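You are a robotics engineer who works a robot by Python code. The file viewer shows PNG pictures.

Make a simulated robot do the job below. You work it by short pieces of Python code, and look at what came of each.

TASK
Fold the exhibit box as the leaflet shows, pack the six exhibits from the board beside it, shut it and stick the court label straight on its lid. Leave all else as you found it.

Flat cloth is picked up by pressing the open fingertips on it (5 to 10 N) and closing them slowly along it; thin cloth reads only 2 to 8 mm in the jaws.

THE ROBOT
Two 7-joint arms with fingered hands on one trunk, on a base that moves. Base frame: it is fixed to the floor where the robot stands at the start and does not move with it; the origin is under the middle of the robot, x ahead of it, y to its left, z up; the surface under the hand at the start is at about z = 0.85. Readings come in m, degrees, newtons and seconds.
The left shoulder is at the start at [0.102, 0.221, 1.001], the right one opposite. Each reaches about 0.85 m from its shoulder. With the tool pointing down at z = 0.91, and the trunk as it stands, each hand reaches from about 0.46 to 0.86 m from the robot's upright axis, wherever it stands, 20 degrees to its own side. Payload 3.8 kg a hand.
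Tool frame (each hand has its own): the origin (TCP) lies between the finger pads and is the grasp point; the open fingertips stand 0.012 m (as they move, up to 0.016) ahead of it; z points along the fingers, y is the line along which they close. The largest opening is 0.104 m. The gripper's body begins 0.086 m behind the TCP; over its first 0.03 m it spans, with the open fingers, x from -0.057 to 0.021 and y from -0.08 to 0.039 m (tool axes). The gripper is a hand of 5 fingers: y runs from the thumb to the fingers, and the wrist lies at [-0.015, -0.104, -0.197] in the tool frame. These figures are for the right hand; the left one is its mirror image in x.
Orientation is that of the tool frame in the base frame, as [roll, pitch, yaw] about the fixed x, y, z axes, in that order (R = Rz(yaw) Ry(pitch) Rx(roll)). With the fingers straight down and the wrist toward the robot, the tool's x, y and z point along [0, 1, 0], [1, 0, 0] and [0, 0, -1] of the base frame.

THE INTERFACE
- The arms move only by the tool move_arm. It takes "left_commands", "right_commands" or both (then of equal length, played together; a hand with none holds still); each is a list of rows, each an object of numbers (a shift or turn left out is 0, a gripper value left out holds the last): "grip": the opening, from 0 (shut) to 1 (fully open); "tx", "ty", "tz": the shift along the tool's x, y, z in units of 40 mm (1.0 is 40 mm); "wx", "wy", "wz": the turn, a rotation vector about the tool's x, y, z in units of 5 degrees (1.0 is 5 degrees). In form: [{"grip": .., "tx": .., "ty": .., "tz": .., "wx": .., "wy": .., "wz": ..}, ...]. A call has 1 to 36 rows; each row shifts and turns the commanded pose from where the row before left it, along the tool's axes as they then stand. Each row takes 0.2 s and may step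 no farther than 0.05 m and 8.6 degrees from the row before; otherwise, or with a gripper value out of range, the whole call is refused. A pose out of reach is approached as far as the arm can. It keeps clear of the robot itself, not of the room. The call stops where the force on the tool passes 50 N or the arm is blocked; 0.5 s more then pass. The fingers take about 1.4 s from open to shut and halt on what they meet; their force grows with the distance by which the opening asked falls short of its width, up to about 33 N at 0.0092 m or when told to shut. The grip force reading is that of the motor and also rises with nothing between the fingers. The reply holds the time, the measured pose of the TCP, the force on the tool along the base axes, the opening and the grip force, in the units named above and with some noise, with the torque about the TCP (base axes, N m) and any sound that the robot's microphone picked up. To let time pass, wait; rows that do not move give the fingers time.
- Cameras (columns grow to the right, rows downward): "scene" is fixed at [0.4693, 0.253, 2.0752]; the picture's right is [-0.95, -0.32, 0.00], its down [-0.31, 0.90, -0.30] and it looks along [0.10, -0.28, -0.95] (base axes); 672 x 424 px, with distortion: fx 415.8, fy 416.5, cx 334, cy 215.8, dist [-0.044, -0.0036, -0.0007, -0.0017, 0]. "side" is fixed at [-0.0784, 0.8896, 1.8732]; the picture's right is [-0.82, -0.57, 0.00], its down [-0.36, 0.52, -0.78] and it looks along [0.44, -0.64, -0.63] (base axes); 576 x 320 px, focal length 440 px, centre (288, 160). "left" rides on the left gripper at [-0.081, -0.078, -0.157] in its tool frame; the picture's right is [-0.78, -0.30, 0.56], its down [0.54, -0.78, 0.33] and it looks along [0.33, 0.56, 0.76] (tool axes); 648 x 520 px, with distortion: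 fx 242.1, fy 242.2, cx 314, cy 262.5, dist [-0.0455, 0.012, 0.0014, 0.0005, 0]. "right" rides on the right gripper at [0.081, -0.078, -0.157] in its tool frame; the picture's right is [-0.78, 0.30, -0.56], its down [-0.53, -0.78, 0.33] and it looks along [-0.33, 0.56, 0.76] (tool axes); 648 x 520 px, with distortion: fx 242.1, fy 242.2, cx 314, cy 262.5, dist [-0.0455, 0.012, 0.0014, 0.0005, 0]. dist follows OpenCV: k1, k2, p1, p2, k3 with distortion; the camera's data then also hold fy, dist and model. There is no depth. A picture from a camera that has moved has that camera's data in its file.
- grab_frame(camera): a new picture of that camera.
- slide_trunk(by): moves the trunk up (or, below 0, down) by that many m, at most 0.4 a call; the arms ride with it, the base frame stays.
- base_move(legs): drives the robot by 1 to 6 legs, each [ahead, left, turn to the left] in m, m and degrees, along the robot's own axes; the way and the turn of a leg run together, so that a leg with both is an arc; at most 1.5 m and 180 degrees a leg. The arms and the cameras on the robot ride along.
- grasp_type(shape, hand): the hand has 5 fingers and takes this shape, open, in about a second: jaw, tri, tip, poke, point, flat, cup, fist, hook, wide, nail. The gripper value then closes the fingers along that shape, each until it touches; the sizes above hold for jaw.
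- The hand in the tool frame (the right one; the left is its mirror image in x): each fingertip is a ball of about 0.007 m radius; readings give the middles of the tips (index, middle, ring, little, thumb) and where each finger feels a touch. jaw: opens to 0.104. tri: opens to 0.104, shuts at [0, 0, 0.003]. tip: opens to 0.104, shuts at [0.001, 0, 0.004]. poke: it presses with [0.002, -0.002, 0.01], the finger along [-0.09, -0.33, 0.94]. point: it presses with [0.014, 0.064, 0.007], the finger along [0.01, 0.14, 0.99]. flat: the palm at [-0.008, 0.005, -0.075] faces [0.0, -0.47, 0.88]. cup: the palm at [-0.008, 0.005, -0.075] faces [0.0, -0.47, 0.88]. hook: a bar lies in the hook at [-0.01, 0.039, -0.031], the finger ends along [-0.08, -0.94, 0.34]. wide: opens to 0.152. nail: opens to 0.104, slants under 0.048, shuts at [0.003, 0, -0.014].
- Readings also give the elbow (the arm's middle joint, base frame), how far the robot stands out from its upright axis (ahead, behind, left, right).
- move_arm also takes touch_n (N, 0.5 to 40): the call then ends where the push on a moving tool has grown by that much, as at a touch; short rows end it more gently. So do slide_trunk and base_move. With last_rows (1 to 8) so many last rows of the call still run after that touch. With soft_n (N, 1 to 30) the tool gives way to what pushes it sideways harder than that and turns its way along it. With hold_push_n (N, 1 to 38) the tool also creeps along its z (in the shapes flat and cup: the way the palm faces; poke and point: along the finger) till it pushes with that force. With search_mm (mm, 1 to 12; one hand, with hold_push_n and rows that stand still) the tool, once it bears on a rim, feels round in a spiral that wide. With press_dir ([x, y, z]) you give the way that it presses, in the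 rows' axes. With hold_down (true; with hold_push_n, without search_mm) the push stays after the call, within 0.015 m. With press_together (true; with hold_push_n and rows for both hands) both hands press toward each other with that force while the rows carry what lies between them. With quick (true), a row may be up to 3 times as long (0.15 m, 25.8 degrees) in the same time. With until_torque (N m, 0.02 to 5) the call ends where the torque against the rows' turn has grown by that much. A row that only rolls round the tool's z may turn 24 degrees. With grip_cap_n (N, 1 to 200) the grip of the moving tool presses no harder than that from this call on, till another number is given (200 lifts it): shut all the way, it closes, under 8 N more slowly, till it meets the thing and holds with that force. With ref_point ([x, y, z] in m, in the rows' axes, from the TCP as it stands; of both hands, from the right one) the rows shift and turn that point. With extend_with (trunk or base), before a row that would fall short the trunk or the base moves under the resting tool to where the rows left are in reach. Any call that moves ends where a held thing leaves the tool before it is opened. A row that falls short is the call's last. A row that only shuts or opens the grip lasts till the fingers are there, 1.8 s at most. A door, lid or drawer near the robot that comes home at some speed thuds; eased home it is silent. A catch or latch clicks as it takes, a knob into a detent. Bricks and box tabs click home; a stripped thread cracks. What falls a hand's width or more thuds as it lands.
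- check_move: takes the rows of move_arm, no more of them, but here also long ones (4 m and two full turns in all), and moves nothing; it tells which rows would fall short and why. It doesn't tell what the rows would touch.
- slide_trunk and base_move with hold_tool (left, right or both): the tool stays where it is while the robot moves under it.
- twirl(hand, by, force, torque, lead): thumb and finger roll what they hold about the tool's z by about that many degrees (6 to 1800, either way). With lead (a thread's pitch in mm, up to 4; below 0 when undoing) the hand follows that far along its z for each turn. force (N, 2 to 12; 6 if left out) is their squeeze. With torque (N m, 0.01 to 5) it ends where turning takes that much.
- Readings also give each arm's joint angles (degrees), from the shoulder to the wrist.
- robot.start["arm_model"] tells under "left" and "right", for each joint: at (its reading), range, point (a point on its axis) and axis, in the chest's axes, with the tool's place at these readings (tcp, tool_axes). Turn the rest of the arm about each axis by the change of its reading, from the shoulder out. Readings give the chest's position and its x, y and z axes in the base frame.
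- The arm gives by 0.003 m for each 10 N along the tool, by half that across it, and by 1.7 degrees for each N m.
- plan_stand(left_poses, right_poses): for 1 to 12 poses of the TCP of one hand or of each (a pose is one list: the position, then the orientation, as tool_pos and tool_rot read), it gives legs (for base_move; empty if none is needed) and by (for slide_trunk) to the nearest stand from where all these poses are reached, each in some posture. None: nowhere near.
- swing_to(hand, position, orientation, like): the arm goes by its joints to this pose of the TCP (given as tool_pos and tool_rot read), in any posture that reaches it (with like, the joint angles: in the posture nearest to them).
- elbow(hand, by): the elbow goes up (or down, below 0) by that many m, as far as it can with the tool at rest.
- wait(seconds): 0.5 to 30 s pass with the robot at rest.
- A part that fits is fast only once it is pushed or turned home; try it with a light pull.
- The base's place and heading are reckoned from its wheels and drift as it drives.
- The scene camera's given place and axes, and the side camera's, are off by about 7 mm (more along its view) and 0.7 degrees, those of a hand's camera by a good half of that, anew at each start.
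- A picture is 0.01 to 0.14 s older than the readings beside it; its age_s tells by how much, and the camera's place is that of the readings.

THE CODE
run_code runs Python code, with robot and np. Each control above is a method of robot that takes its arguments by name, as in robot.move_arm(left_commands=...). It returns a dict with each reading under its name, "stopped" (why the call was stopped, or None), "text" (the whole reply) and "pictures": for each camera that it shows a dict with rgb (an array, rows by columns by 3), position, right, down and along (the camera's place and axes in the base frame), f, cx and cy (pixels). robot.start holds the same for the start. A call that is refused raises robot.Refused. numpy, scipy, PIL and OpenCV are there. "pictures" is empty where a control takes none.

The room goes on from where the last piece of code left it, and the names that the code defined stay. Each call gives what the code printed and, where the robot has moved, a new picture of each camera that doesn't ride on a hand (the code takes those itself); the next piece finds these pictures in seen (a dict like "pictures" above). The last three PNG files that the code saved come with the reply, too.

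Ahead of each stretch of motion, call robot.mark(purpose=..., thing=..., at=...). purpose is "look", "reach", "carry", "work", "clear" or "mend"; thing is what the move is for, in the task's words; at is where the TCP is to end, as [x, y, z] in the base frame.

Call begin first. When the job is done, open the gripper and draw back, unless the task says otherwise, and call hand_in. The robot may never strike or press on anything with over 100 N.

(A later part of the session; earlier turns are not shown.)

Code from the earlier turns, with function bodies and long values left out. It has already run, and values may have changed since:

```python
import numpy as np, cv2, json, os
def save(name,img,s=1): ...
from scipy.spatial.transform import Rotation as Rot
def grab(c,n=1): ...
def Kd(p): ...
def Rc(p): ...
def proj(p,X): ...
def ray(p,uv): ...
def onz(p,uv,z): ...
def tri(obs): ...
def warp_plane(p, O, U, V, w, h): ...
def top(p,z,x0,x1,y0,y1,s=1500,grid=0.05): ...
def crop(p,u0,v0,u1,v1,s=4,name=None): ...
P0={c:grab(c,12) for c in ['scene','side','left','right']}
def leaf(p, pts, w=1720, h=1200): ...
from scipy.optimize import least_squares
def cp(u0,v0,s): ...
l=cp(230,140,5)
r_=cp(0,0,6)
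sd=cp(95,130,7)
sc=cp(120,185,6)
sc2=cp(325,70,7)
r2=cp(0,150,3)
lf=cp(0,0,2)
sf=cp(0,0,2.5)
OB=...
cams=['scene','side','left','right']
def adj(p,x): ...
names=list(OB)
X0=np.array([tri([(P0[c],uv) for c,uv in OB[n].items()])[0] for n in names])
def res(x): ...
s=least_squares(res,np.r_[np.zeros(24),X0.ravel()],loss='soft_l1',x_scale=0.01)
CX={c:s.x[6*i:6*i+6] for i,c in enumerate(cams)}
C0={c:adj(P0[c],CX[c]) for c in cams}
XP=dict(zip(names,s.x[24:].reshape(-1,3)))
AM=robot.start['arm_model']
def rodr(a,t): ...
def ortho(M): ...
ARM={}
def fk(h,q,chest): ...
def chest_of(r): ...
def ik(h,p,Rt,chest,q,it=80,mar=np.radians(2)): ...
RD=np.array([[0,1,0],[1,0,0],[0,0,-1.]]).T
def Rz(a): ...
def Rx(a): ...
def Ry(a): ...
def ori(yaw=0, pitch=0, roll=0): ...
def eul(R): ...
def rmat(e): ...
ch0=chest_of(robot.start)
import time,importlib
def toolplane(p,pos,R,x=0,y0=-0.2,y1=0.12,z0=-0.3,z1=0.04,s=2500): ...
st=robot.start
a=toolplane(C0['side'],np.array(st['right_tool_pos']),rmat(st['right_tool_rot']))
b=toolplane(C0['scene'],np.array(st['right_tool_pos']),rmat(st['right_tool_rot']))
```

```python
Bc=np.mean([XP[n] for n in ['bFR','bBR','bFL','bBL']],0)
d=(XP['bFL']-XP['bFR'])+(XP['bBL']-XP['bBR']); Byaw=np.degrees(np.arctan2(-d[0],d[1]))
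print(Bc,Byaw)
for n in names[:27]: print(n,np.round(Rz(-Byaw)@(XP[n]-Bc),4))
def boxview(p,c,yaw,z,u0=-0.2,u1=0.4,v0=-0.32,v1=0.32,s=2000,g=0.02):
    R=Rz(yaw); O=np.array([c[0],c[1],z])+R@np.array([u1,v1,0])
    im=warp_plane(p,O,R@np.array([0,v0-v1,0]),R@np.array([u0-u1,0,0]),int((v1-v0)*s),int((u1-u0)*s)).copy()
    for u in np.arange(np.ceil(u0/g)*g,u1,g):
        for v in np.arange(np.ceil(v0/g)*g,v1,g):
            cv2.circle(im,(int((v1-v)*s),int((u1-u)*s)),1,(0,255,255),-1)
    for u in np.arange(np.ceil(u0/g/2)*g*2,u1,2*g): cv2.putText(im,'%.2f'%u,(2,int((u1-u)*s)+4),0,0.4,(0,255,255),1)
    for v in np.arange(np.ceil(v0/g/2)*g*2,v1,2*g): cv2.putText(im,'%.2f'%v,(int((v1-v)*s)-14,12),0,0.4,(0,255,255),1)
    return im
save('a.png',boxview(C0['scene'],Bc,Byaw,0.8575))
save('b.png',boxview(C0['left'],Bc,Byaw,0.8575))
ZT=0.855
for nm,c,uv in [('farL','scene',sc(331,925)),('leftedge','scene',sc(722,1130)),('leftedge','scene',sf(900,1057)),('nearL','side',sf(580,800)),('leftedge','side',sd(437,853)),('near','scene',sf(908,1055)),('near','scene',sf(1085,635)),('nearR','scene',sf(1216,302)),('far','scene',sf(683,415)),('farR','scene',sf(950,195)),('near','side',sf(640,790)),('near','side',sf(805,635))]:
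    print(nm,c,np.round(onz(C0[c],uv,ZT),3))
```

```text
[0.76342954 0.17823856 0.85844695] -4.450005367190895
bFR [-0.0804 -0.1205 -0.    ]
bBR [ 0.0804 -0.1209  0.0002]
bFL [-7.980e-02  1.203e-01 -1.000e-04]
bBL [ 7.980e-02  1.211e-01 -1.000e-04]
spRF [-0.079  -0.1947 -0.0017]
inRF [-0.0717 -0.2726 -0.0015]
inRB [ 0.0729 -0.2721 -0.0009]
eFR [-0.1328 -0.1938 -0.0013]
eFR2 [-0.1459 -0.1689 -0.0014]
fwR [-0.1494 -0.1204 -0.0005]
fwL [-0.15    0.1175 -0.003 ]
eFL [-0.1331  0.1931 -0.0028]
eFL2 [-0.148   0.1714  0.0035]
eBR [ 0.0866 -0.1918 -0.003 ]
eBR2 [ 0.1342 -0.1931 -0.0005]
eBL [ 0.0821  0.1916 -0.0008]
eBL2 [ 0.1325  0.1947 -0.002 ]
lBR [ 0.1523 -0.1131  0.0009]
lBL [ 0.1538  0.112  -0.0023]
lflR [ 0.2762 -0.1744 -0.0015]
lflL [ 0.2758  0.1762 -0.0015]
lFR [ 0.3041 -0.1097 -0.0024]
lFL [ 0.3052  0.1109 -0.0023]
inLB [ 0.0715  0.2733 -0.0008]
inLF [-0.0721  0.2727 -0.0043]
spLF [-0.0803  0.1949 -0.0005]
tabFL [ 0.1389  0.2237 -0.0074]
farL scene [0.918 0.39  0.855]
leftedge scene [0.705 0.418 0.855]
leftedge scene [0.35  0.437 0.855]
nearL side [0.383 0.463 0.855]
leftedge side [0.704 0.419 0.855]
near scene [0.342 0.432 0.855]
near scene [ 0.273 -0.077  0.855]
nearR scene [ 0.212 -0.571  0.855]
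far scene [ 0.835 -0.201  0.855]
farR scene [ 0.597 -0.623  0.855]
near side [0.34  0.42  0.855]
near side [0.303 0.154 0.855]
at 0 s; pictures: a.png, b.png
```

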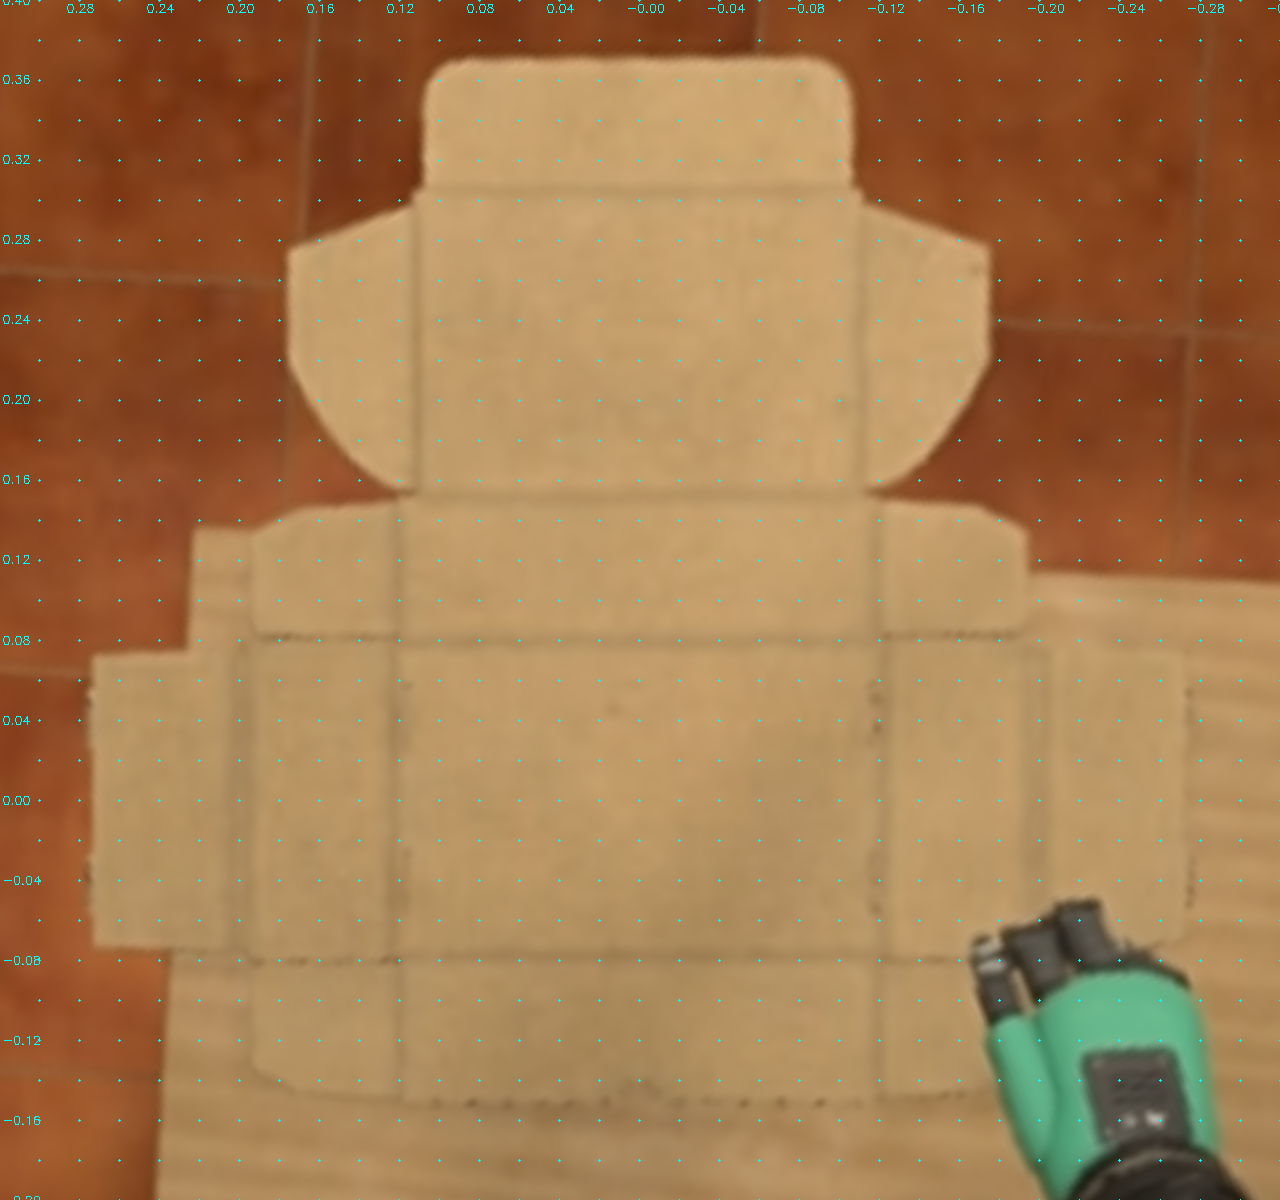

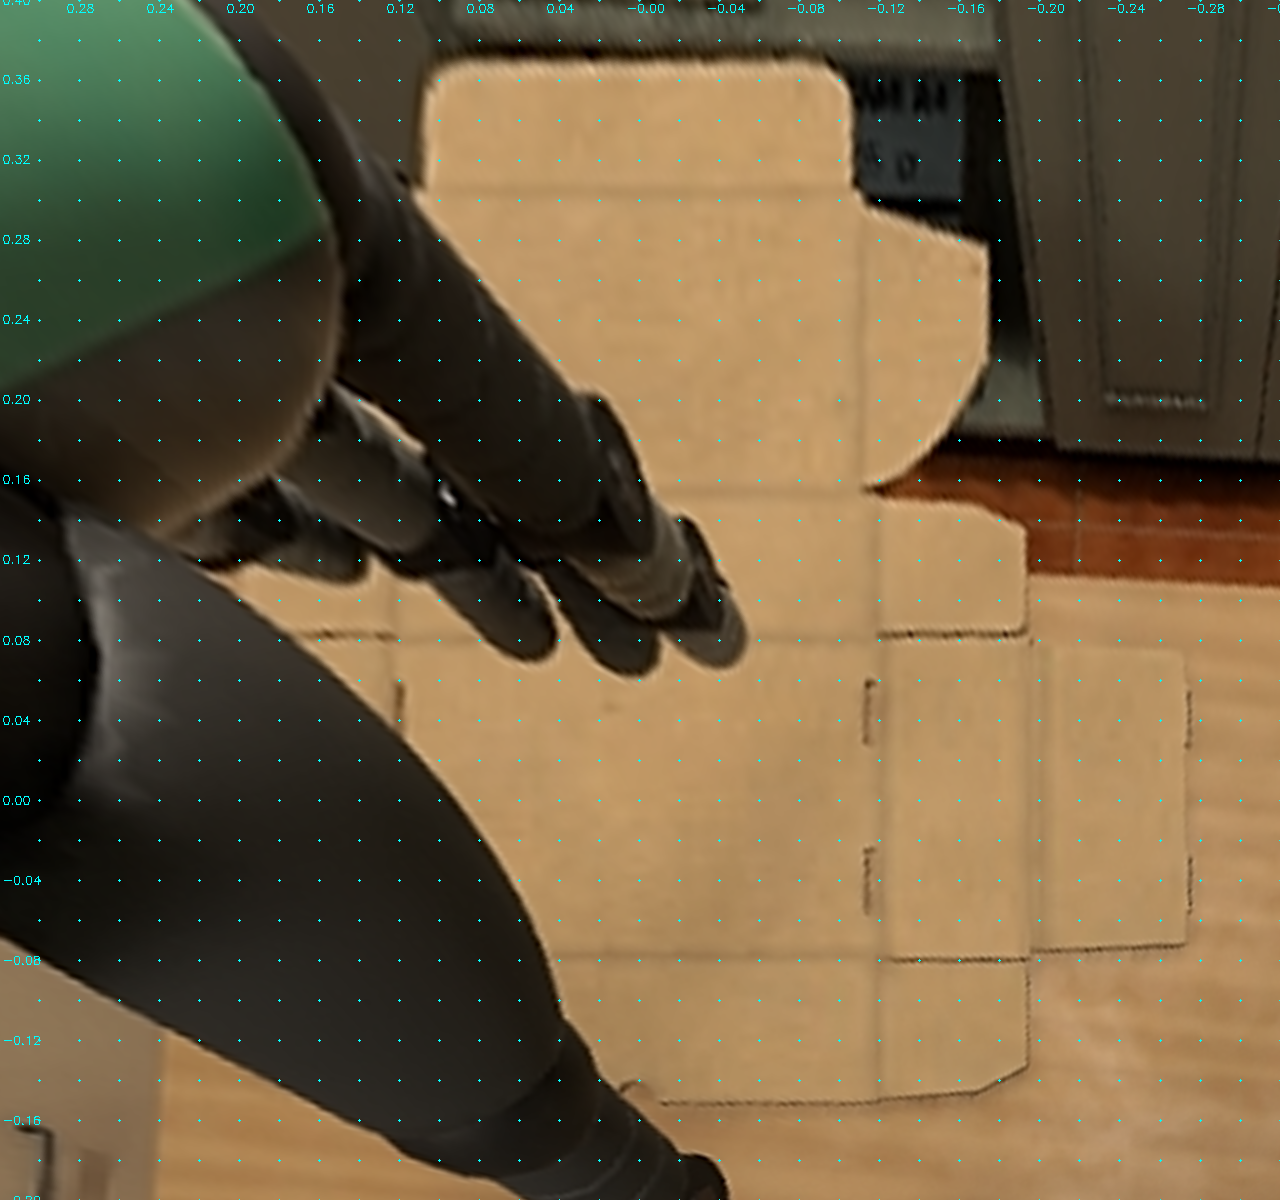

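```python
src=r'''
import numpy as np, cv2
from scipy.spatial.transform import Rotation as Rot, Slerp
def Rz(a): return Rot.from_euler('z',a,degrees=True).as_matrix()
def Rx(a): return Rot.from_euler('x',a,degrees=True).as_matrix()
def Ry(a): return Rot.from_euler('y',a,degrees=True).as_matrix()
def T(R=np.eye(3),p=(0,0,0)):
    M=np.eye(4);M[:3,:3]=R;M[:3,3]=p;return M
G=dict(a=0.0795,b=0.1235,be=0.120,hf=0.072,hb=0.074,lid=0.152,bl=0.111,hs=0.0715,sp=0.008,hi=0.069)
def child(par,o,out,ang):
    # child frame: x = outward from crease, z = inner face normal; folded up by ang
    return par@T(Rz(out),(o[0],o[1],0))@T(Ry(-ang))
def panels(B,A):
    g=G; f=lambda k:A.get(k,0.); P={}
    a,b,be=g['a'],g['b'],g['be']
    P['base']=(B,[(-a,-b),(a,-b),(a,b),(-a,b)])
    F=child(B,(-a,0),180,f('F')); P['F']=(F,[(0,-be),(g['hf'],-be),(g['hf'],be),(0,be)])
    K=child(B,(a,0),0,f('B')); P['B']=(K,[(0,-be),(g['hb'],-be),(g['hb'],be),(0,be)])
    ear=[(0,0.003),(0.073,0.003),(0.073,0.054),(0.049,0.067),(0,0.070)]
    for nm,par,s in [('eFL',F,-1),('eFR',F,1),('eBL',K,1),('eBR',K,-1)]:
        P[nm]=(child(par,(0,s*be),90*s,f(nm)),[(x,-s*y) for x,y in ear])
    Ld=child(K,(g['hb'],0),0,f('lid')); bl=g['bl']; P['lid']=(Ld,[(0,-bl),(g['lid'],-bl),(g['lid'],bl),(0,bl)])
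    P['tuck']=(child(Ld,(g['lid'],0),0,f('tuck')),[(0,-0.107),(0.05,-0.107),(0.061,-0.102),(0.066,-0.09),(0.066,0.09),(0.061,0.102),(0.05,0.107),(0,0.107)])
    fl=[(0,0.001),(0.015,0.006),(0.032,0.019),(0.05,0.042),(0.064,0.067),(0.064,0.122),(0,0.145)]
    for nm,s in [('flL',1),('flR',-1)]:
        P[nm]=(child(Ld,(0,s*bl),90*s,f(nm)),[(x,-s*y) for x,y in fl])
    for nm,s in [('L',1),('R',-1)]:
        S=child(B,(0,s*b),90*s,f('s'+nm)); P['s'+nm]=(S,[(0,-0.079),(g['hs'],-0.079),(g['hs'],0.079),(0,0.079)])
        S2=child(S,(g['hs'],0),0,f('i'+nm)/2); P['p'+nm]=(S2,[(0,-0.076),(g['sp'],-0.076),(g['sp'],0.076),(0,0.076)])
        S3=child(S2,(g['sp'],0),0,f('i'+nm)/2); P['i'+nm]=(S3,[(0,-0.075),(g['hi'],-0.0725),(g['hi'],0.0725),(0,0.075)])
    return P
def ppoly(pan):
    M,q=pan; q=np.array(q); return np.c_[q,np.zeros(len(q))]@M[:3,:3].T+M[:3,3]
def dpanel(pan,X):
    M,q=pan; q=np.array(q); Y=(X-M[:3,3])@M[:3,:3]
    a=q; b=np.roll(q,-1,0); e=b-a; w=Y[:,None,:2]-a
    t=np.clip((w*e).sum(-1)/(e*e).sum(-1),0,1); d=np.linalg.norm(w-t[...,None]*e,axis=-1).min(1)
    cr=e[:,0]*w[...,1]-e[:,1]*w[...,0]; ins=(cr>=0).all(1)|(cr<=0).all(1)
    return np.hypot(np.where(ins,0,d),Y[:,2])-0.001
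def seg(a,b,ra,rb,n,name):
    return [(np.array(a)+(np.array(b)-np.array(a))*t,ra+(rb-ra)*t,name) for t in np.linspace(0,1,n)]
def tips_jaw(gap):
    f=gap/0.104; dz=0.003*np.sin(np.pi*f)
    o=np.array([[0.006,0.059,0.003],[-0.011,0.059,0.004],[-0.028,0.06,0],[-0.043,0.057,-0.019],[0,-0.06,0.002]])
    s=np.array([[0.006,0.007,0.004],[-0.011,0.007,0.004],[-0.027,0.008,0],[-0.042,0.01,-0.012],[0,-0.008,0.003]])
    return s+(o-s)*f+[0,0,dz]
_HC={}
def handmodel(h,gap,tips=None):
    key=(h,round(gap,3))
    if tips is None and key in _HC: return _HC[key]
    tp=tips_jaw(gap) if tips is None else np.array(tips)*([-1,1,1] if h=='left' else 1)
    mcp=np.array([(0.010,0.022,-0.082),(-0.010,0.026,-0.082),(-0.029,0.022,-0.084),(-0.046,0.016,-0.09)])
    S=[]
    for i,nm in enumerate(['index','middle','ring','little']):
        d=tp[i]-mcp[i]; L=np.linalg.norm(d); n=np.array([0,d[2],-d[1]])/L
        L0=[0.094,0.096,0.096,0.085][i]; bul=0.5*np.sqrt(max(L0**2-L**2,1e-4))*0.7
        pip=mcp[i]+0.5*d+n*bul
        S+=seg(tp[i],tp[i],.007,.007,1,nm+'_tip')+seg(tp[i],pip,0.007,0.009,7,nm)[1:]+seg(pip,mcp[i],0.009,0.012,5,nm)[1:]
        S+=seg(mcp[i]+[0,-0.003,-0.008],(mcp[i][0]*0.75-0.004,-0.045,-0.122),0.013,0.017,6,'palm')
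    tb=np.array([0,-0.030,-0.088]); t=tp[4]; ip=t+[0,0.002*gap/0.104-0.002,-0.024]; mc=0.5*(ip+tb)+[0,-0.002,0.004]
    S+=seg(t,t,.0075,.0075,1,'thumb_tip')+seg(t,ip,0.0075,0.010,4,'thumb')[1:]+seg(ip,mc,0.010,0.012,4,'thumb')[1:]+seg(mc,tb,0.013,0.017,4,'thumb')[1:]
    S+=seg((-0.015,-0.06,-0.139),(-0.015,-0.104,-0.197),0.036,0.05,4,'wrist')
    S+=seg((0.02,-0.078,-0.16),(0.085,-0.082,-0.163),0.008,0.008,5,'cam')+seg((0.085,-0.082,-0.163),(0.085,-0.082,-0.163),0.022,0.022,1,'cam')
    X=np.array([s[0] for s in S])*([-1,1,1] if h=='left' else 1)
    out=(X,np.array([s[1] for s in S]),np.array([s[2] for s in S]))
    if tips is None:_HC[key]=out
    return out
TAB=dict(c=np.array([0.345,0.468]),yaw=-7.6,dx=0.578,dy=1.05,z=0.855)
def dtable(X):
    Y=(X-np.r_[TAB['c'],TAB['z']])@Rz(TAB['yaw'])
    q=np.stack([np.maximum(-Y[:,0],Y[:,0]-TAB['dx']),np.maximum(Y[:,1],-Y[:,1]-TAB['dy']),Y[:,2]],-1)
    return np.linalg.norm(np.maximum(q,0),axis=1)+np.minimum(q.max(1),0)
def clear(h,p,R,gap,P,thr=0.008,tips=None):
    X,r,nm=handmodel(h,gap,tips); X=X@R.T+p; out=[]
    for k,d in [(k,dpanel(v,X)-r) for k,v in P.items()]+[('table',dtable(X)-r)]:
        for n in set(nm[d<thr]):
            out.append((round(float(d[nm==n].min()*1000),1),k,str(n)))
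    return sorted(out)
def handhand(pl,Rl,gl,pr,Rr,gr):
    X,r,n=handmodel('left',gl); Y,s,m=handmodel('right',gr); X=X@Rl.T+pl; Y=Y@Rr.T+pr
    D=np.linalg.norm(X[:,None]-Y[None],axis=-1)-r[:,None]-s[None]; i,j=np.unravel_index(D.argmin(),D.shape)
    return round(float(D[i,j]*1000),1),str(n[i]),str(m[j])
def sketch(P,hands,c,views=((0,90),(0,0),(-90,0)),s=900,w=440):
    ims=[]
    for az,el in views:
        Rv=Rz(az)@Ry(el); im=np.full((w,w,3),255,np.uint8); it=[]
        f=lambda X:((np.atleast_2d(X)-c)@Rv)
        px=lambda Y:np.c_[w/2-Y[:,1]*s,w/2-Y[:,2]*s].astype(np.int32)
        q=np.array([[0,0,0],[TAB['dx'],0,0],[TAB['dx'],-TAB['dy'],0],[0,-TAB['dy'],0]])@Rz(TAB['yaw']).T+np.r_[TAB['c'],TAB['z']]
        cv2.polylines(im,[px(f(q))],True,(120,120,120),1)
        for k,v in P.items(): cv2.polylines(im,[px(f(ppoly(v)))],True,(190,120,30),1,cv2.LINE_AA)
        for h,p,R,gap in hands:
            X,r,n=handmodel(h,gap); Y=f(X@R.T+p)
            for y,ri in zip(px(Y),r): cv2.circle(im,tuple(int(a) for a in y),max(1,int(ri*s)),(0,130,0) if h=='left' else (0,0,200),1,cv2.LINE_AA)
        ims.append(im)
    return np.hstack(ims)
'''
open('geo.py','w').write(src); exec(src)
def chest_at(bx,by,bth,ch=None):
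    ch=ch or ch0
    return (Rz(bth)@ch[0]+[bx,by,0],Rz(bth)@ch[1])
rng=np.random.default_rng(0)
def ikbest(h,p,R,chest,n=8,q0=None):
    best=None;A=ARM[h]
    for i in range(n):
        q=(A['q0'] if q0 is None else q0) if i==0 else A['lim'][:,0]+(A['lim'][:,1]-A['lim'][:,0])*(0.15+0.7*rng.random(7))
        q,ep,er,pts=ik(h,p,R,chest,q)
        m=np.degrees(np.minimum(q-A['lim'][:,0],A['lim'][:,1]-q).min())
        sc_=-(ep*1000+er)*10*(ep>0.001 or er>0.5)+min(m,20)
        if best is None or sc_>best[0]: best=(sc_,q,ep,er,pts,m)
        if best[0]>=20: break
    return best
def BT(x,y,yaw,z=0.856): return T(Rz(yaw),(x,y,z))
def hs(sup,yaw=0,dip=0,s=1):
    # handshake pose for the left (s=1) or right (s=-1) hand; sup>0 palm up; yaw>0 fingers point more forward; dip>0 fingers point down
    return Rz(s*yaw)@Rx(s*dip)@Ry(sup)@ori(0,0,-90*s)
print(np.round(hs(0),2),np.round(hs(45),2),np.round(hs(0,20,20)[:,2],2))
def tipw(h,i,gap): return tips_jaw(gap)[i]*([-1,1,1] if h=='left' else 1)
for cx,stand in [(0.52,(0,0.25,-7)),(0.55,(0,0.25,-7)),(0.55,(0,0.2,-7)),(0.55,(0,0.3,-7))]:
    B=BT(cx,0.468-(cx-0.345)*0.1334-0.101,-7.6); ch=chest_at(*stand); Rb=B[:3,:3]
    W=lambda u,v,z:B[:3,:3]@np.array([u,v,z])+B[:3,3]
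    print('---',cx,stand,B[:3,3])
    K=[('F0','left',W(-0.138,0.112,-0.012),hs(0,0,-10),0),('F90','left',W(-0.088,0.112,0.058),hs(15,0,0),0),('F125','left',W(-0.05,0.112,0.053),hs(40,0,0),0),
       ('B0','left',W(0.23,0.12,-0.012),hs(45,0,0),0),('B45','left',W(0.19,0.115,0.1),hs(35,0,0),0),('B125','left',W(0.0,0.115,0.13),hs(-10,0,0),0),
       ('S0','left',W(0,0.22,-0.012),ori(-90,80,0),1),('S0b','left',W(0,0.22,-0.012),hs(0,0,0),0),('S90','left',W(0,0.13,0.12),ori(-90,30,0),1),('S180','left',W(0,0.1,0.03),ori(-90,0,0),1),
       ('hold','right',W(0.04,-0.03,0.009),ori(60,0,0),1),('hold2','right',W(-0.03,-0.03,0.009),ori(30,15,0),1),('grab','right',Bc+Rz(Byaw)@[0.04,-0.03,0.007],ori(60,0,0),1)]
    for nm,h,x,R,i in K:
        R=Rb@R; p=x-R@tipw(h,i,0.104 if h=='left' else 0.04)
        b=ikbest(h,p,R,ch); print(nm,np.round(np.degrees(b[1])),round(b[2]*1000,1),round(b[3],1),'elbow',np.round(b[4][3],2),'m',round(b[5]))
```

```text
[[ 0.  1.  0.]
 [ 0.  0. -1.]
 [-1.  0. -0.]] [[-0.71  0.71 -0.  ]
 [ 0.    0.   -1.  ]
 [-0.71 -0.71 -0.  ]] [ 0.32 -0.88 -0.34]
--- 0.52 (0, 0.25, -7) [0.52     0.343655 0.856   ]
F0 [  63.  115. -103.  125.   32.   69.  116.] 0.1 0.0 elbow [0.09 0.74 1.07] m 19
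F90 [  8.  12.  55. 134. 108. -98.  57.] 0.0 0.0 elbow [0.1  0.55 0.72] m 10
F125 [ 137.  121. -110.  127.  138.  -62.   63.] 0.0 0.0 elbow [0.06 0.73 0.93] m 17
B0 [ 67.  36.  -7.  59.  92. -85.  62.] 0.0 0.0 elbow [0.35 0.6  0.86] m 30
B45 [ 63.  39.   2.  79.  94. -86.  70.] 0.0 0.0 elbow [0.33 0.62 0.86] m 29
B125 [ 20.  20.  41. 121. 109. -81.  35.] 0.0 0.0 elbow [0.17 0.57 0.73] m 23
S0 [ 47.  55. -32.  44.  -3. 113.  80.] 14.7 6.7 elbow [0.27 0.68 0.87] m 2
S0b [ 13.  27.  44.  94. 115. -91.  18.] 0.0 0.0 elbow [0.14 0.61 0.75] m 24
S90 [-21. 107.  38.  79. -10.  91.  89.] 0.0 0.0 elbow [0.24 0.72 1.06] m 24
S180 [ 156.   72. -133.   95.  139.  -81.  -75.] 0.1 0.0 elbow [0.25 0.72 1.07] m 14
hold [ 135.   20. -107.   99.  101.  -44.   20.] 0.0 0.0 elbow [ 0.32 -0.08  1.12] m 35
hold2 [102.  18. -80. 126.  39. -87.  75.] 0.0 0.0 elbow [ 0.35 -0.08  0.97] m 18
grab [104.   0. -41.  27.  66. -75. -42.] 25.1 1.8 elbow [0.37 0.03 1.03] m 23
--- 0.55 (0, 0.25, -7) [0.55     0.339653 0.856   ]
F0 [ -6.   1.  49. 123. 118. -91.  22.] 0.0 0.0 elbow [0.03 0.5  0.73] m 21
F90 [ 14.  13.  51. 130. 103. -98.  57.] 0.0 0.0 elbow [0.13 0.55 0.72] m 14
F125 [ 15.  38.  40. 123. 106. -92.  83.] 0.0 0.0 elbow [0.16 0.65 0.78] m 21
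B0 [ 77.  32. -11.  45.  90. -86.  56.] 0.1 0.0 elbow [0.37 0.58 0.89] m 29
B45 [ 70.  37.  -2.  70.  92. -86.  67.] 0.0 0.0 elbow [0.35 0.61 0.88] m 29
B125 [ 23.  24.  36. 116. 109. -77.  33.] 0.0 0.0 elbow [0.18 0.59 0.74] m 28
S0 [ 59.  55. -50.  37.   5. 113.  77.] 19.2 8.4 elbow [0.29 0.66 0.85] m 2
S0b [ 17.  31.  38.  89. 116. -88.  16.] 0.1 0.0 elbow [0.16 0.62 0.76] m 27
S90 [ 91.  69. -52.  70. -35.  99. 105.] 0.1 0.0 elbow [0.29 0.7  0.98] m 16
S180 [-14. 123.  26.  87. -24.  76.  93.] 0.0 0.0 elbow [0.27 0.68 1.13] m 24
hold [ 75.  -2. -38.  92.  44. -97.  -2.] 0.0 0.0 elbow [0.33 0.02 0.86] m 18
hold2 [ 84.  14. -67. 121.  29. -92.  58.] 0.0 0.0 elbow [ 0.34 -0.06  0.89] m 23
grab [103.  -8.  -6.  23.  31. -80. -47.] 26.4 1.5 elbow [0.36 0.03 1.04] m 15
--- 0.55 (0, 0.2, -7) [0.55     0.339653 0.856   ]
F0 [ -0.   4.  56. 115. 120. -98.  24.] 0.0 0.0 elbow [0.05 0.46 0.72] m 17
F90 [  4.  26.  54. 122. 115. -91.  51.] 0.0 0.0 elbow [0.1  0.56 0.75] m 22
F125 [  0.  50.  47. 115. 119. -85.  73.] 0.0 0.0 elbow [0.12 0.65 0.83] m 29
B0 [ 84.  35. -12.  32.  90. -90.  48.] 0.1 0.0 elbow [0.38 0.54 0.92] m 25
B45 [ 73.  41.  -2.  62.  95. -90.  61.] 0.0 0.0 elbow [0.35 0.57 0.89] m 25
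B125 [ 25.  26.  41. 109. 112. -84.  31.] 0.0 0.0 elbow [0.2  0.55 0.75] m 31
S0 [ 56.  59. -48.  37.   7. 113.  79.] 31.6 13.5 elbow [0.27 0.62 0.86] m 2
S0b [ 21.  35.  41.  79. 116. -95.  13.] 0.0 0.0 elbow [0.18 0.59 0.77] m 20
S90 [ 127.   71. -103.   60.  -19.  103.   91.] 0.0 0.0 elbow [0.28 0.66 1.03] m 12
S180 [ 136.   72. -110.   82.  -46.   90.  101.] 0.0 0.0 elbow [0.27 0.66 1.04] m 25
hold [ 156.   -5. -134.   86.  -23.   26.  169.] 0.1 0.0 elbow [ 0.29 -0.01  1.2 ] m 3
hold2 [ 82.   3. -67. 114.  23. -94.  56.] 0.0 0.0 elbow [ 0.34 -0.05  0.88] m 21
grab [106.  -6. -46.  21.  68. -72. -40.] 34.4 1.8 elbow [0.36 0.02 1.04] m 17
--- 0.55 (0, 0.3, -7) [0.55     0.339653 0.856   ]
F0 [  72.  109. -107.  129.   35.   57.  114.] 0.0 0.0 elbow [0.1  0.8  1.03] m 15
F90 [  15.    6.   45.  137.  -84.   97. -120.] 0.0 0.0 elbow [0.13 0.56 0.71] m 7
F125 [ 15.  37.  33. 129. 102. -86.  88.] 0.0 0.0 elbow [0.16 0.7  0.78] m 15
B0 [ 74.  29. -12.  53.  88. -82.  62.] 0.0 0.0 elbow [0.37 0.62 0.88] m 33
B45 [ 69.  33.  -4.  76.  89. -82.  71.] 0.0 0.0 elbow [0.35 0.64 0.86] m 33
B125 [ 20.  23.  29. 122. 106. -69.  34.] 0.0 0.0 elbow [0.18 0.63 0.74] m 22
S0 [ 61.  49. -49.  38.   0. 113.  77.] 11.2 2.8 elbow [0.31 0.69 0.86] m 2
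S0b [ 13.  28.  34.  98. 115. -80.  18.] 0.0 0.0 elbow [0.15 0.66 0.75] m 35
S90 [103.  70. -70.  78. 151. -90. -76.] 0.1 0.0 elbow [0.29 0.76 1.  ] m 13
S180 [-20. 123.  36.  91. -28.  72. 101.] 0.1 0.0 elbow [0.29 0.72 1.12] m 24
hold [112.  28. -82.  96.  87. -62.  11.] 0.0 0.0 elbow [ 0.33 -0.07  1.02] m 48
hold2 [  99.   29.  -77.  128. -139.   81. -113.] 0.0 0.0 elbow [ 0.32 -0.08  0.96] m 16
grab [111.  -1. -44.  10.  73. -74. -53.] 26.8 2.8 elbow [0.36 0.03 1.  ] m 8
at 0 s; pictures: none, as the robot has not moved
```

```python
def optpath(h,frames,chest,qinit,it=25,ws=1.0,verbose=False):
    # frames: dict(x target, i finger index or tool point, gap, Rn nominal, wR, P panels, skip set of (panel,part), obst)
    A=ARM[h]; lo,hi=A['lim'].T; N=len(frames)
    def rs(f,q):
        p,R,pts,_=fk(h,q,chest)
        tp=tipw(h,f['i'],f['gap']) if np.isscalar(f['i']) else np.array(f['i'])
        r=[(p+R@tp-f['x'])*1000]
        r.append(Rot.from_matrix(R@f['Rn'].T).as_rotvec()*f.get('wR',3))
        m=np.degrees(np.minimum(q-lo,hi-q)); r.append(np.maximum(0,20-m)*0.12+np.maximum(0,6-m)*1.0)
        r.append([max(0,np.radians(25)-q[3])*10])
        X,rad,nm=handmodel(h,f['gap']); X=X@R.T+p
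        tipish=np.array([n.endswith('_tip') or n in('index','middle','ring','little','thumb') for n in nm])
        cl=np.where(tipish,f.get('cl',0.004),0.010)
        pen=np.maximum(0,cl+0.002-(dtable(X)-rad))
        for k,v in f['P'].items():
            d=dpanel(v,X)-rad; c=np.where(tipish,-0.0005,0.006) if k in f.get('touch',()) else cl
            pen=pen+np.maximum(0,c-d)
        if 'other' in f:
            Y,s_=f['other']; D=(np.linalg.norm(X[:,None]-Y[None],axis=-1)-rad[:,None]-s_[None]).min(1); pen=pen+np.maximum(0,0.025-D)
        r.append(pen*400)
        arm=np.array([pts[3],(pts[3]+pts[5])/2]); r.append(np.maximum(0,np.array([0.09,0.06])-dtable(arm))*100)
        e=(pts[3]-chest[0])@chest[1]; r.append([max(0,0.22-abs(e[1]))*30])
        return np.concatenate(r)
    Q=[];q=qinit
    for f in frames:
        tp=tipw(h,f['i'],f['gap']) if np.isscalar(f['i']) else np.array(f['i'])
        q=ik(h,f['x']-f['Rn']@tp,f['Rn'],chest,q,it=40,mar=np.radians(8))[0]; Q.append(q)
    Q=np.array(Q); D=np.kron(np.diff(np.eye(N),axis=0),np.eye(7))*ws*2.5
    cost=lambda Q:sum((rs(f,q)**2).sum() for f,q in zip(frames,Q))+((D@Q.ravel())**2).sum()
    lam=1.;c=cost(Q)
    for k in range(it):
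        H=D.T@D; g=H@Q.ravel(); H=H.copy()
        for n,(f,q) in enumerate(zip(frames,Q)):
            r=rs(f,q); J=np.array([(rs(f,q+1e-4*e)-r)/1e-4 for e in np.eye(7)]).T
            H[7*n:7*n+7,7*n:7*n+7]+=J.T@J; g[7*n:7*n+7]+=J.T@r
        for t in range(8):
            Qn=np.clip(Q-np.linalg.solve(H+lam*np.eye(7*N),g).reshape(N,7),lo,hi)
            for n,f in enumerate(frames):
                for _ in range(2):
                    p,R,pts,axs=fk(h,Qn[n],chest); tp=tipw(h,f['i'],f['gap']) if np.isscalar(f['i']) else np.array(f['i'])
                    x=p+R@tp; J=np.cross(axs,x-pts).T; Qn[n]+=J.T@np.linalg.solve(J@J.T+1e-4*np.eye(3),f['x']-x)
            cn=cost(Qn)
            if cn<c: break
            lam*=4
        else: break
        dc=c-cn; Q,c=Qn,cn; lam=max(lam/3,0.05)
        if dc<0.01*c and k>5: break
    out=[]
    for f,q in zip(frames,Q):
        p,R,pts,_=fk(h,q,chest); tp=tipw(h,f['i'],f['gap']) if np.isscalar(f['i']) else np.array(f['i'])
        p=f['x']-R@tp; out.append((p,R,f['gap']))
        if verbose:
            print(f.get('n',''),np.round(np.degrees(q)).astype(int),'dR',np.round(np.degrees(Rot.from_matrix(R@f['Rn'].T).as_rotvec())).astype(int),'el',np.round(pts[3],2),clear(h,p,R,f['gap'],f['P'],0.003)[:4])
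    return c,Q,out
def Wf(B): return lambda u,v,z:B[:3,:3]@np.array([u,v,z])+B[:3,3]
def onpanel(P,k,x,y,off):
    M=P[k][0]; return M[:3,:3]@np.array([x,y,off])+M[:3,3]
def left_sequence(B):
    Rb=B[:3,:3]; W=Wf(B); fr=[]
    for th in [0,60,120]:
        P=panels(B,dict(F=th)); fr.append(dict(n='F%d'%th,x=onpanel(P,'F',0.058,-0.113,-0.008),i=0,gap=0.104,Rn=Rb@hs(max(0,th-85),0,-8 if th<30 else 5),P=P,touch=('F','eFL')))
    for th in [0,60,120]:
        P=panels(B,dict(F=90,B=th)); fr.append(dict(n='B%d'%th,x=onpanel(P,'lid',0.075,0.12,-0.008),i=0,gap=0.104,Rn=Rb@hs(45-th*0.45,0,0),P=P,touch=('lid','flL')))
    for th,i_,Rn in [(0,0,hs(0,0,-10)),(90,0,ori(-45,20,-30)),(90,90,ori(-75,10,0)),(90,170,ori(-88,0,0))]:
        P=panels(B,dict(F=90,B=90,eFL=90,eBL=90,sL=th,iL=i_)); fr.append(dict(n='S%d_%d'%(th,i_),x=onpanel(P,'iL',0.04,0.0,-0.008),i=0,gap=0.104,Rn=Rb@Rn,P=P,touch=('iL','pL'),wR=3 if i_<100 else 10))
    return fr
def upright(hh): return (np.array([0,0,1.024+hh]),np.eye(3))
t=time.time()
B=BT(0.53,0.468-(0.53-0.345)*0.1334-0.101,-7.6)
fr=left_sequence(B)
for stand,ch in [((0,0.3,-7),ch0),((0.02,0.5,-25),ch0),((0.08,0.65,-42),ch0),((0.02,0.5,-25),upright(0.12)),((0.08,0.65,-42),upright(0.12))]:
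    c,Q,out=optpath('left',fr,chest_at(*stand,ch),np.radians([20,20,30,120,100,-80,30]),it=12,ws=0.4,verbose=True); print(stand,ch[0],c,time.time()-t)
for uv in [sf(1003,850),sf(1085,637),sf(1010,890),sf(1385,915)]: print([np.round(onz(C0['scene'],uv,z),2) for z in (0.1,0.3)])
```

```text
44 128 117 -95  32] dR [ -5   0 -14] el [0.09 0.59 0.72] [(-0.5, 'eFL', 'index'), (-0.1, 'F', 'index'), (-0.0, 'F', 'index_tip'), (2.6, 'eFL', 'index_tip')]
F120 [ 18  32  36 126 107 -96  74] dR [ -4  -2 -11] el [0.17 0.67 0.76] [(-0.5, 'F', 'ring_tip'), (-0.5, 'eFL', 'middle'), (-0.5, 'eFL', 'ring_tip'), (-0.2, 'eFL', 'ring')]
B0 [ 57  28  -2  83  70 -76  64] dR [ 13 -16   5] el [0.33 0.62 0.82] [(-7.3, 'flL', 'index'), (-3.6, 'flL', 'middle'), (0.0, 'flL', 'index_tip')]
B60 [ 38  19  15 104  88 -56  31] dR [ -2 -29  12] el [0.25 0.6  0.75] [(-7.4, 'flL', 'index'), (-4.7, 'flL', 'middle'), (0.0, 'flL', 'index_tip')]
B120 [ 12  17  32 138  87 -61  53] dR [-3  5 15] el [0.13 0.61 0.72] [(-8.0, 'flL', 'index'), (-7.2, 'flL', 'middle_tip'), (-6.2, 'flL', 'middle'), (-1.3, 'flL', 'ring_tip')]
S0_0 [ 13  22  41  99 114 -85  24] dR [3 2 3] el [0.14 0.63 0.74] [(0.0, 'iL', 'index_tip'), (0.1, 'iL', 'index')]
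S90_0 [ 44  48  16 103 109 -95 -10] dR [-2 -1  2] el [0.26 0.72 0.84] [(0.0, 'iL', 'index_tip')]
S90_90 [ 66  56 -13 104 105 -95 -36] dR [ 1 -1  1] el [0.3  0.73 0.9 ] [(-0.7, 'iL', 'middle_tip'), (0.0, 'iL', 'index_tip')]
S90_170 [ 87  61 -44  97 106 -97 -48] dR [ 6 -2  4] el [0.31 0.73 0.96] [(-1.8, 'iL', 'middle_tip'), (-1.7, 'iL', 'index'), (-1.7, 'pL', 'index'), (-1.4, 'iL', 'little')]
(0, 0.3, -7) [6.4500e-02 4.0000e-04 1.0131e+00] 97.60644607337855 2.5150210857391357
F0 [-14  -2  33 136 112 -91  15] dR [  2  -6 -31] el [0.08 0.72 0.74] [(-0.8, 'eFL', 'index'), (-0.0, 'F', 'index'), (0.0, 'F', 'index_tip'), (2.6, 'eFL', 'index_tip')]
F60 [ -2  -6  36 138 114 -95  76] dR [-25  46 -35] el [0.12 0.68 0.72] [(-1.2, 'eFL', 'index'), (-0.2, 'F', 'index'), (-0.0, 'F', 'index_tip'), (2.6, 'eFL', 'index_tip')]
F120 [ 24  37  19 115 126 -96 119] dR [-14  55 -32] el [0.33 0.8  0.78] [(-8.0, 'eFL', 'middle'), (-7.7, 'eFL', 'index'), (-6.9, 'eFL', 'ring'), (-3.9, 'F', 'index')]
B0 [ 44  26   7 103  56 -77  85] dR [ 12 -12   3] el [0.39 0.72 0.78] [(-7.4, 'flL', 'index'), (-3.8, 'flL', 'middle'), (0.0, 'flL', 'index_tip')]
B60 [ 31   1  22 125  59 -61  42] dR [  0 -28   9] el [0.29 0.63 0.72] [(-7.7, 'flL', 'index'), (-4.3, 'flL', 'middle'), (0.0, 'flL', 'index_tip')]
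B120 [  37   15   32  125   95 -100   72] dR [  8  24 -27] el [0.34 0.7  0.74] [(-8.4, 'flL', 'middle'), (-4.9, 'flL', 'ring'), (-3.7, 'flL', 'middle_tip'), (0.0, 'flL', 'index_tip')]
S0_0 [  9  -3  54 123 101 -93  30] dR [ 5  2 -8] el [0.18 0.68 0.71] [(-0.1, 'iL', 'index'), (0.0, 'iL', 'index_tip')]
S90_0 [ 35  35  28 125  96 -95   9] dR [-3  1 -4] el [0.36 0.78 0.79] [(-0.0, 'iL', 'index_tip')]
S90_90 [ 54  48   0 124  89 -95 -11] dR [ 0 -1  0] el [0.42 0.8  0.86] [(-0.7, 'iL', 'middle_tip'), (0.0, 'iL', 'index_tip')]
S90_170 [ 70  59 -25 115  96 -97 -20] dR [ 7 -1  3] el [0.44 0.82 0.92] [(-1.8, 'iL', 'middle_tip'), (-1.7, 'iL', 'index'), (-1.6, 'pL', 'index'), (-1.3, 'iL', 'little')]
(0.02, 0.5, -25) [6.4500e-02 4.0000e-04 1.0131e+00] 189.4926608404864 5.154989242553711
F0 [-42  -2  -7 134 145 -48 -88] dR [ -4 -36   1] el [0.12 0.9  0.83] [(0.0, 'F', 'index_tip'), (1.6, 'F', 'index'), (1.6, 'eFL', 'index'), (2.6, 'eFL', 'index_tip')]
F60 [ -45  -14  -16  139  154  -47 -165] dR [ 21 -81  32] el [0.07 0.85 0.85] [(-6.6, 'eFL', 'little'), (-6.5, 'eFL', 'middle_tip'), (-6.2, 'eFL', 'ring'), (-4.6, 'eFL', 'little_tip')]
F120 [ 15 115  16 126 146 -63  46] dR [ 30 -14 -72] el [0.51 0.92 1.13] [(-7.7, 'eFL', 'middle_tip'), (-6.4, 'eFL', 'middle'), (-3.0, 'F', 'index'), (-2.0, 'eFL', 'index')]
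B0 [  0 127  -5 119 146  10  79] dR [ 11 -15  -2] el [0.52 0.86 1.16] [(-7.5, 'flL', 'index'), (-4.2, 'flL', 'middle'), (0.0, 'flL', 'index_tip')]
B60 [ -4 128  -8 137 137  69  43] dR [  1 -40  10] el [0.53 0.86 1.15] [(-7.9, 'flL', 'index'), (-3.6, 'flL', 'middle'), (0.0, 'flL', 'index_tip')]
B120 [  2 129 -27 139  86  77  73] dR [-11 -13 -26] el [0.52 0.87 1.16] [(-3.7, 'flL', 'ring_tip'), (-3.1, 'flL', 'little'), (-3.1, 'flL', 'middle_tip'), (-3.1, 'flL', 'ring')]
S0_0 [  3 109 -57 128  64  84  83] dR [ -7  -6 -19] el [0.52 0.93 1.06] [(0.0, 'iL', 'index_tip'), (1.5, 'iL', 'index')]
S90_0 [ 39 128 -29 127  18  47 119] dR [ -3   8 -25] el [0.44 0.95 1.17] [(-0.0, 'iL', 'index_tip'), (1.4, 'iL', 'middle_tip')]
S90_90 [ 24 128   3 127 -23  35 137] dR [  1   1 -14] el [0.47 0.91 1.18] [(-1.2, 'iL', 'middle_tip'), (0.0, 'iL', 'index_tip'), (2.6, 'iL', 'ring_tip')]
S90_170 [ 15 130  11 124 -38  45 154] dR [7 1 1] el [0.48 0.88 1.19] [(-1.7, 'iL', 'index'), (-1.6, 'pL', 'index'), (-1.4, 'iL', 'middle_tip'), (-0.7, 'iL', 'middle')]
(0.08, 0.65, -42) [6.4500e-02 4.0000e-04 1.0131e+00] 235.21738821690292 9.071944236755371
F0 [-43  -2  15 119 111 -58 -16] dR [ 4 -2 -6] el [-0.01  0.76  0.91] [(-1.1, 'eFL', 'index'), (-0.2, 'F', 'index'), (0.0, 'F', 'index_tip'), (2.6, 'eFL', 'index_tip')]
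F60 [-35  -3  22 127 100 -67   3] dR [ -6   1 -12] el [0.02 0.74 0.89] [(-0.0, 'F', 'index_tip'), (0.1, 'eFL', 'index'), (0.2, 'F', 'index'), (2.6, 'eFL', 'index_tip')]
F120 [-19   1  24 131  77 -77  60] dR [-10   1  -8] el [0.09 0.73 0.86] [(-1.1, 'eFL', 'middle'), (0.0, 'F', 'index_tip'), (0.6, 'F', 'index'), (0.6, 'eFL', 'index')]
B0 [ 25  11  11  80  48 -61  57] dR [ 13 -16   4] el [0.31 0.68 0.9 ] [(-7.4, 'flL', 'index'), (-3.6, 'flL', 'middle'), (0.0, 'flL', 'index_tip')]
B60 [  7   3  16 100  79 -42  14] dR [ -2 -27  11] el [0.22 0.68 0.86] [(-7.6, 'flL', 'index'), (-4.8, 'flL', 'middle'), (0.0, 'flL', 'index_tip')]
B120 [-25  -3   9 135  63 -31  34] dR [-3  7 17] el [0.06 0.72 0.87] [(-8.4, 'flL', 'index'), (-7.4, 'flL', 'middle_tip'), (-5.7, 'flL', 'middle'), (-0.6, 'flL', 'ring_tip')]
S0_0 [-21   0  35 106 103 -64   7] dR [5 6 4] el [0.08 0.74 0.86] [(-0.7, 'iL', 'index'), (0.0, 'iL', 'index_tip')]
S90_0 [  2  29  20 117  85 -80 -13] dR [-2  0  0] el [0.25 0.81 0.9 ] [(-0.0, 'iL', 'index_tip')]
S90_90 [ 19  37  -2 114  72 -85 -31] dR [ 0 -1  0] el [0.32 0.8  0.93] [(-0.7, 'iL', 'middle_tip'), (0.0, 'iL', 'index_tip')]
S90_170 [ 32  40 -16 103  70 -95 -37] dR [ 7 -1  3] el [0.36 0.79 0.96] [(-1.8, 'iL', 'middle_tip'), (-1.6, 'iL', 'index'), (-1.6, 'pL', 'index'), (-1.3, 'iL', 'little')]
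(0.02, 0.5, -25) [0.    0.    1.144] 96.59340267474677 11.685538291931152
F0 [-50   7  -8 122 144 -29 -61] dR [ 5 -7 -7] el [0.13 0.95 0.94] [(-0.8, 'eFL', 'index'), (-0.1, 'F', 'index'), (0.0, 'F', 'index_tip'), (2.6, 'eFL', 'index_tip')]
F60 [-48  10  -5 128 140 -28 -48] dR [-13  -4 -11] el [0.15 0.95 0.93] [(-0.0, 'F', 'index_tip'), (0.8, 'eFL', 'index'), (0.9, 'F', 'index'), (2.6, 'eFL', 'index_tip')]
F120 [-43  25  -8 137 145  -2  -2] dR [-29   2   2] el [0.22 0.98 0.93] [(-0.9, 'eFL', 'middle'), (0.0, 'F', 'index_tip'), (0.5, 'eFL', 'index'), (0.6, 'F', 'index')]
B0 [ 44  68 -71  93 146   7  18] dR [ 11 -34  -7] el [0.51 0.91 1.05] [(-8.4, 'flL', 'index'), (-3.3, 'flL', 'middle'), (0.0, 'flL', 'index_tip')]
B60 [ 36  72 -68 114 118  43  26] dR [  1 -32   9] el [0.5  0.94 1.06] [(-7.6, 'flL', 'index'), (-4.1, 'flL', 'middle'), (0.0, 'flL', 'index_tip')]
B120 [ 24  80 -69 138 111  52  68] dR [-22  36  -5] el [0.48 0.97 1.08] [(-7.8, 'flL', 'index'), (-3.4, 'flL', 'middle_tip'), (-3.4, 'lid', 'middle_tip'), (-1.0, 'flL', 'middle')]
S0_0 [ 10  84 -80 120  85  65  64] dR [6 3 1] el [0.46 0.99 1.09] [(-0.7, 'iL', 'index'), (0.0, 'iL', 'index_tip')]
S90_0 [ 33  98 -65 130  64  20  39] dR [-17  -3  -4] el [0.45 1.   1.16] [(-0.0, 'iL', 'index_tip')]
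S90_90 [ 54  80 -61 127  78 -38   4] dR [-4 -1 -2] el [0.5  0.95 1.11] [(-0.9, 'iL', 'middle_tip'), (0.0, 'iL', 'index_tip')]
S90_170 [ 61  70 -64 117  83 -63  -6] dR [ 7 -1  3] el [0.52 0.91 1.09] [(-1.8, 'iL', 'middle_tip'), (-1.7, 'iL', 'index'), (-1.6, 'pL', 'index'), (-1.3, 'iL', 'little')]
(0.08, 0.65, -42) [0.    0.    1.144] 115.6056836060079 15.573060989379883
[array([0.2 , 0.15, 0.1 ]), array([0.23, 0.16, 0.3 ])]
[array([ 0.15, -0.28,  0.1 ]), array([ 0.18, -0.22,  0.3 ])]
[array([0.17, 0.22, 0.1 ]), array([0.2 , 0.22, 0.3 ])]
[array([-0.5 ,  0.06,  0.1 ]), array([-0.4 ,  0.08,  0.3 ])]
at 0 s; pictures: none, as the robot has not moved
```

```python
src2=r'''
from scipy.interpolate import PchipInterpolator, CubicSpline
from scipy.spatial.transform import RotationSpline
ST={}; CMD={}
def upd(r,resync=()):
    ST.update({k:v for k,v in r.items() if k not in('pictures',)})
    for h in ['left','right']:
        if h+'_tool_pos' not in r: continue
        p=np.array(r[h+'_tool_pos']); R=rmat(r[h+'_tool_rot'])
        if h not in CMD: CMD[h]=[p,R,0.104]
        if h in resync: CMD[h][0]=p; CMD[h][1]=R
    return r
def meas(h): return np.array(ST[h+'_tool_pos']),rmat(ST[h+'_tool_rot'])
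def show(r=None,hs_=('left','right')):
    r=r or ST
    print('t',r.get('time_s'),'stopped:',r.get('stopped'))
    known=('stopped','text','pictures','time_s','stands out','chest position','chest axes','robot x, y, heading','trunk travel left (down, up)','arm_model')
    for h in hs_:
        p,R=meas(h); e=(p-CMD[h][0])*1000; er=np.degrees(Rot.from_matrix(R@CMD[h][1].T).magnitude())
        print(' ',h,r[h+'_tool_pos'],r[h+'_tool_rot'],'err',np.round(e,1),round(er,1),'F',r[h+'_force'],'T',r[h+'_ft_torque'],'gap',r[h+'_finger_gap'],r[h+'_gripper_force'],'q',np.round(r[h+'_joint angles']).astype(int),'el',r[h+'_elbow'])
    std=[h+'_'+k for h in('left','right') for k in('tool_pos','tool_rot','force','ft_torque','finger_gap','gripper_force','shape','fingertips','joint angles','elbow')]
    for k,v in r.items():
        if k not in known and k not in std: print('  ',k,':',v)
def angd(R1,R2): return np.degrees(Rot.from_matrix(R1.T@R2).magnitude())
def sample(wps,vp=0.03,vr=7.0,n=None,ease=True,vg=0.016,lin=False):
    # wps: (p,R,gap[,speed factor])
    s=[0.]
    for a,b in zip(wps[:-1],wps[1:]):
        k=b[3] if len(b)>3 else 1
        s.append(s[-1]+max(np.linalg.norm(b[0]-a[0])/(vp*k),angd(a[1],b[1])/vr,abs(a[2]-b[2])/vg,1e-3))
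    s=np.array(s); Pp=np.array([w[0] for w in wps]); Gg=np.array([w[2] for w in wps])
    fp=(lambda t:np.array([np.interp(t,s,Pp[:,i]) for i in range(3)]).T) if lin or len(wps)==2 else PchipInterpolator(s,Pp)
    fr=Slerp(s,Rot.from_matrix([w[1] for w in wps]))
    if n is None: n=int(np.ceil(s[-1]+(1.5 if ease else 0)))
    while True:
        w=np.ones(n)
        if ease and n>=4: w[0]=w[-1]=0.4; w[1]=w[-2]=0.85
        t=np.minimum(np.cumsum(w)/w.sum()*s[-1],s[-1])
        out=list(zip(fp(t),fr(t).as_matrix(),np.interp(t,s,Gg)))
        pr=[wps[0]]+out
        if max(np.linalg.norm(b[0]-a[0]) for a,b in zip(pr[:-1],pr[1:]))<0.049 and max(angd(a[1],b[1]) for a,b in zip(pr[:-1],pr[1:]))<8.5: return out
        n+=1
def torows(start,poses,gmax=0.104):
    rows=[];p,R,g=start[:3]
    for p2,R2,g2 in poses:
        t=R.T@(p2-p)/0.04; w=np.degrees(Rot.from_matrix(R.T@R2).as_rotvec())/5
        d=dict(zip(['tx','ty','tz','wx','wy','wz'],[float(round(x,5)) for x in list(t)+list(w)]))
        if abs(g2-g)>1e-6: d['grip']=float(np.clip(g2/gmax,0,1))
        rows.append(d); p,R,g=p2,R2,g2
    return rows
def plan(left=None,right=None,**kw):
    Wp={h:[tuple(CMD[h])]+list(w) for h,w in(('left',left),('right',right)) if w is not None}
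    S={h:sample(w,**kw) for h,w in Wp.items()}
    if len(S)==2:
        for _ in range(3):
            n=max(len(s) for s in S.values()); kw['n']=n
            S={h:sample(w,**kw) for h,w in Wp.items()}
    return S
def check(S):
    n=len(next(iter(S.values()))); k=int(np.ceil(n/36))
    r=robot.check_move(**{h+'_commands':torows(CMD[h],s[(n-1)%k::k]) for h,s in S.items()}); print('check',n,'rows:',r['text'][:600]); return r
def run(S,quiet=False,**opt):
    n=len(next(iter(S.values()))); k=int(np.ceil(n/36)); m=int(np.ceil(n/k))
    for i in range(0,n,m):
        r=robot.move_arm(**{h+'_commands':torows(CMD[h],s[i:i+m]) for h,s in S.items()},**opt)
        for h,s in S.items(): CMD[h]=list(s[i:i+m][-1])
        for k_ in list(ST): ST.pop(k_)
        upd(r,resync=list(S) if (r['stopped'] or 'hold_push_n' in opt or 'soft_n' in opt) else ())
        if r['stopped']: break
    if not quiet: show(r,list(S))
    return r
def drive(legs,**opt):
    r=robot.base_move(legs=legs,**opt); ST.clear(); upd(r,('left','right')); show(r); print(r['robot x, y, heading'],r['chest position']); return r
def simq(h,poses,chest=None,q=None):
    chest=chest or chest_of(ST); q=np.radians(ST[h+'_joint angles']) if q is None else q; out=[]
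    for p,R,g in poses:
        q,ep,er,pts=ik(h,p,R,chest,q); out.append((np.round(np.degrees(q)).astype(int),round(ep*1000,1),round(er,1),np.round(pts[3],2)))
    return out
def minclear(h,poses,P,thr=0.008):
    best={}
    for i,(p,R,g) in enumerate(poses):
        for d,k,n in clear(h,p,R,g,P(i) if callable(P) else P,thr):
            if (k,n) not in best or d<best[k,n][0]: best[k,n]=(d,i)
    return sorted((d,i,k,n) for (k,n),(d,i) in best.items())
'''
open('mot.py','w').write(src2); exec(src2)
upd(robot.start)
print(onz(C0['left'],lf(440,940),0.0),onz(C0['left'],lf(340,975),0.0))
print(onz(C0['left'],lf(700,357),0.0),onz(C0['left'],lf(875,245),0.0))
B0=BT(Bc[0],Bc[1],Byaw); ch=chest_at(0.018,0.3,-7)
Bw=BT(0.53,0.468-(0.53-0.345)*0.1334-0.101,-6)
q=ARM['right']['q0']
for B in (B0,Bw):
  for hd in (10,25,40):
    R=B[:3,:3]@ori(hd); p=Wf(B)(-0.035,-0.05,0.012)
    q2,ep,er,pts=ik('right',p,R,ch,np.radians([80,50,-40,100,90,-80,10])); print(hd,np.round(p,3),np.round(np.degrees(q2)),ep,er,np.round(pts[3],2))
```

```text
[0.48315967 1.60952656 0.        ] [0.48364942 2.17807315 0.        ]
[ 1.84789729 -0.00981543  0.        ] [ 1.76756641 -0.63465249  0.        ]
10 [0.725 0.131 0.868] [ 97.  23. -60.  73.  53. -78.  29.] 3.1906415953835634e-05 0.0037087767495423258 [ 0.36 -0.06  0.96]
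25 [0.725 0.131 0.868] [ 96.  23. -57.  69.  61. -75.  10.] 2.8279585340966795e-06 0.000573843012269184 [ 0.35 -0.06  0.96]
40 [0.725 0.131 0.868] [ 96.  22. -54.  63.  70. -75. -10.] 2.6671044103777783e-06 0.0005119830347532676 [ 0.36 -0.05  0.96]
10 [0.49  0.296 0.868] [  95.   18.  -67.  119.   48. -106.   74.] 2.0588802282993556e-06 0.0003430148608230983 [ 0.36 -0.03  0.94]
25 [0.49  0.296 0.868] [ 93.  23. -65. 121.  53. -96.  59.] 3.6236667101627674e-06 0.00027244225760882264 [ 0.35 -0.05  0.94]
40 [0.49  0.296 0.868] [ 91.  26. -62. 120.  59. -88.  43.] 3.433852916994398e-05 0.019293417108048657 [ 0.34 -0.07  0.93]
at 0 s; pictures: none, as the robot has not moved
```

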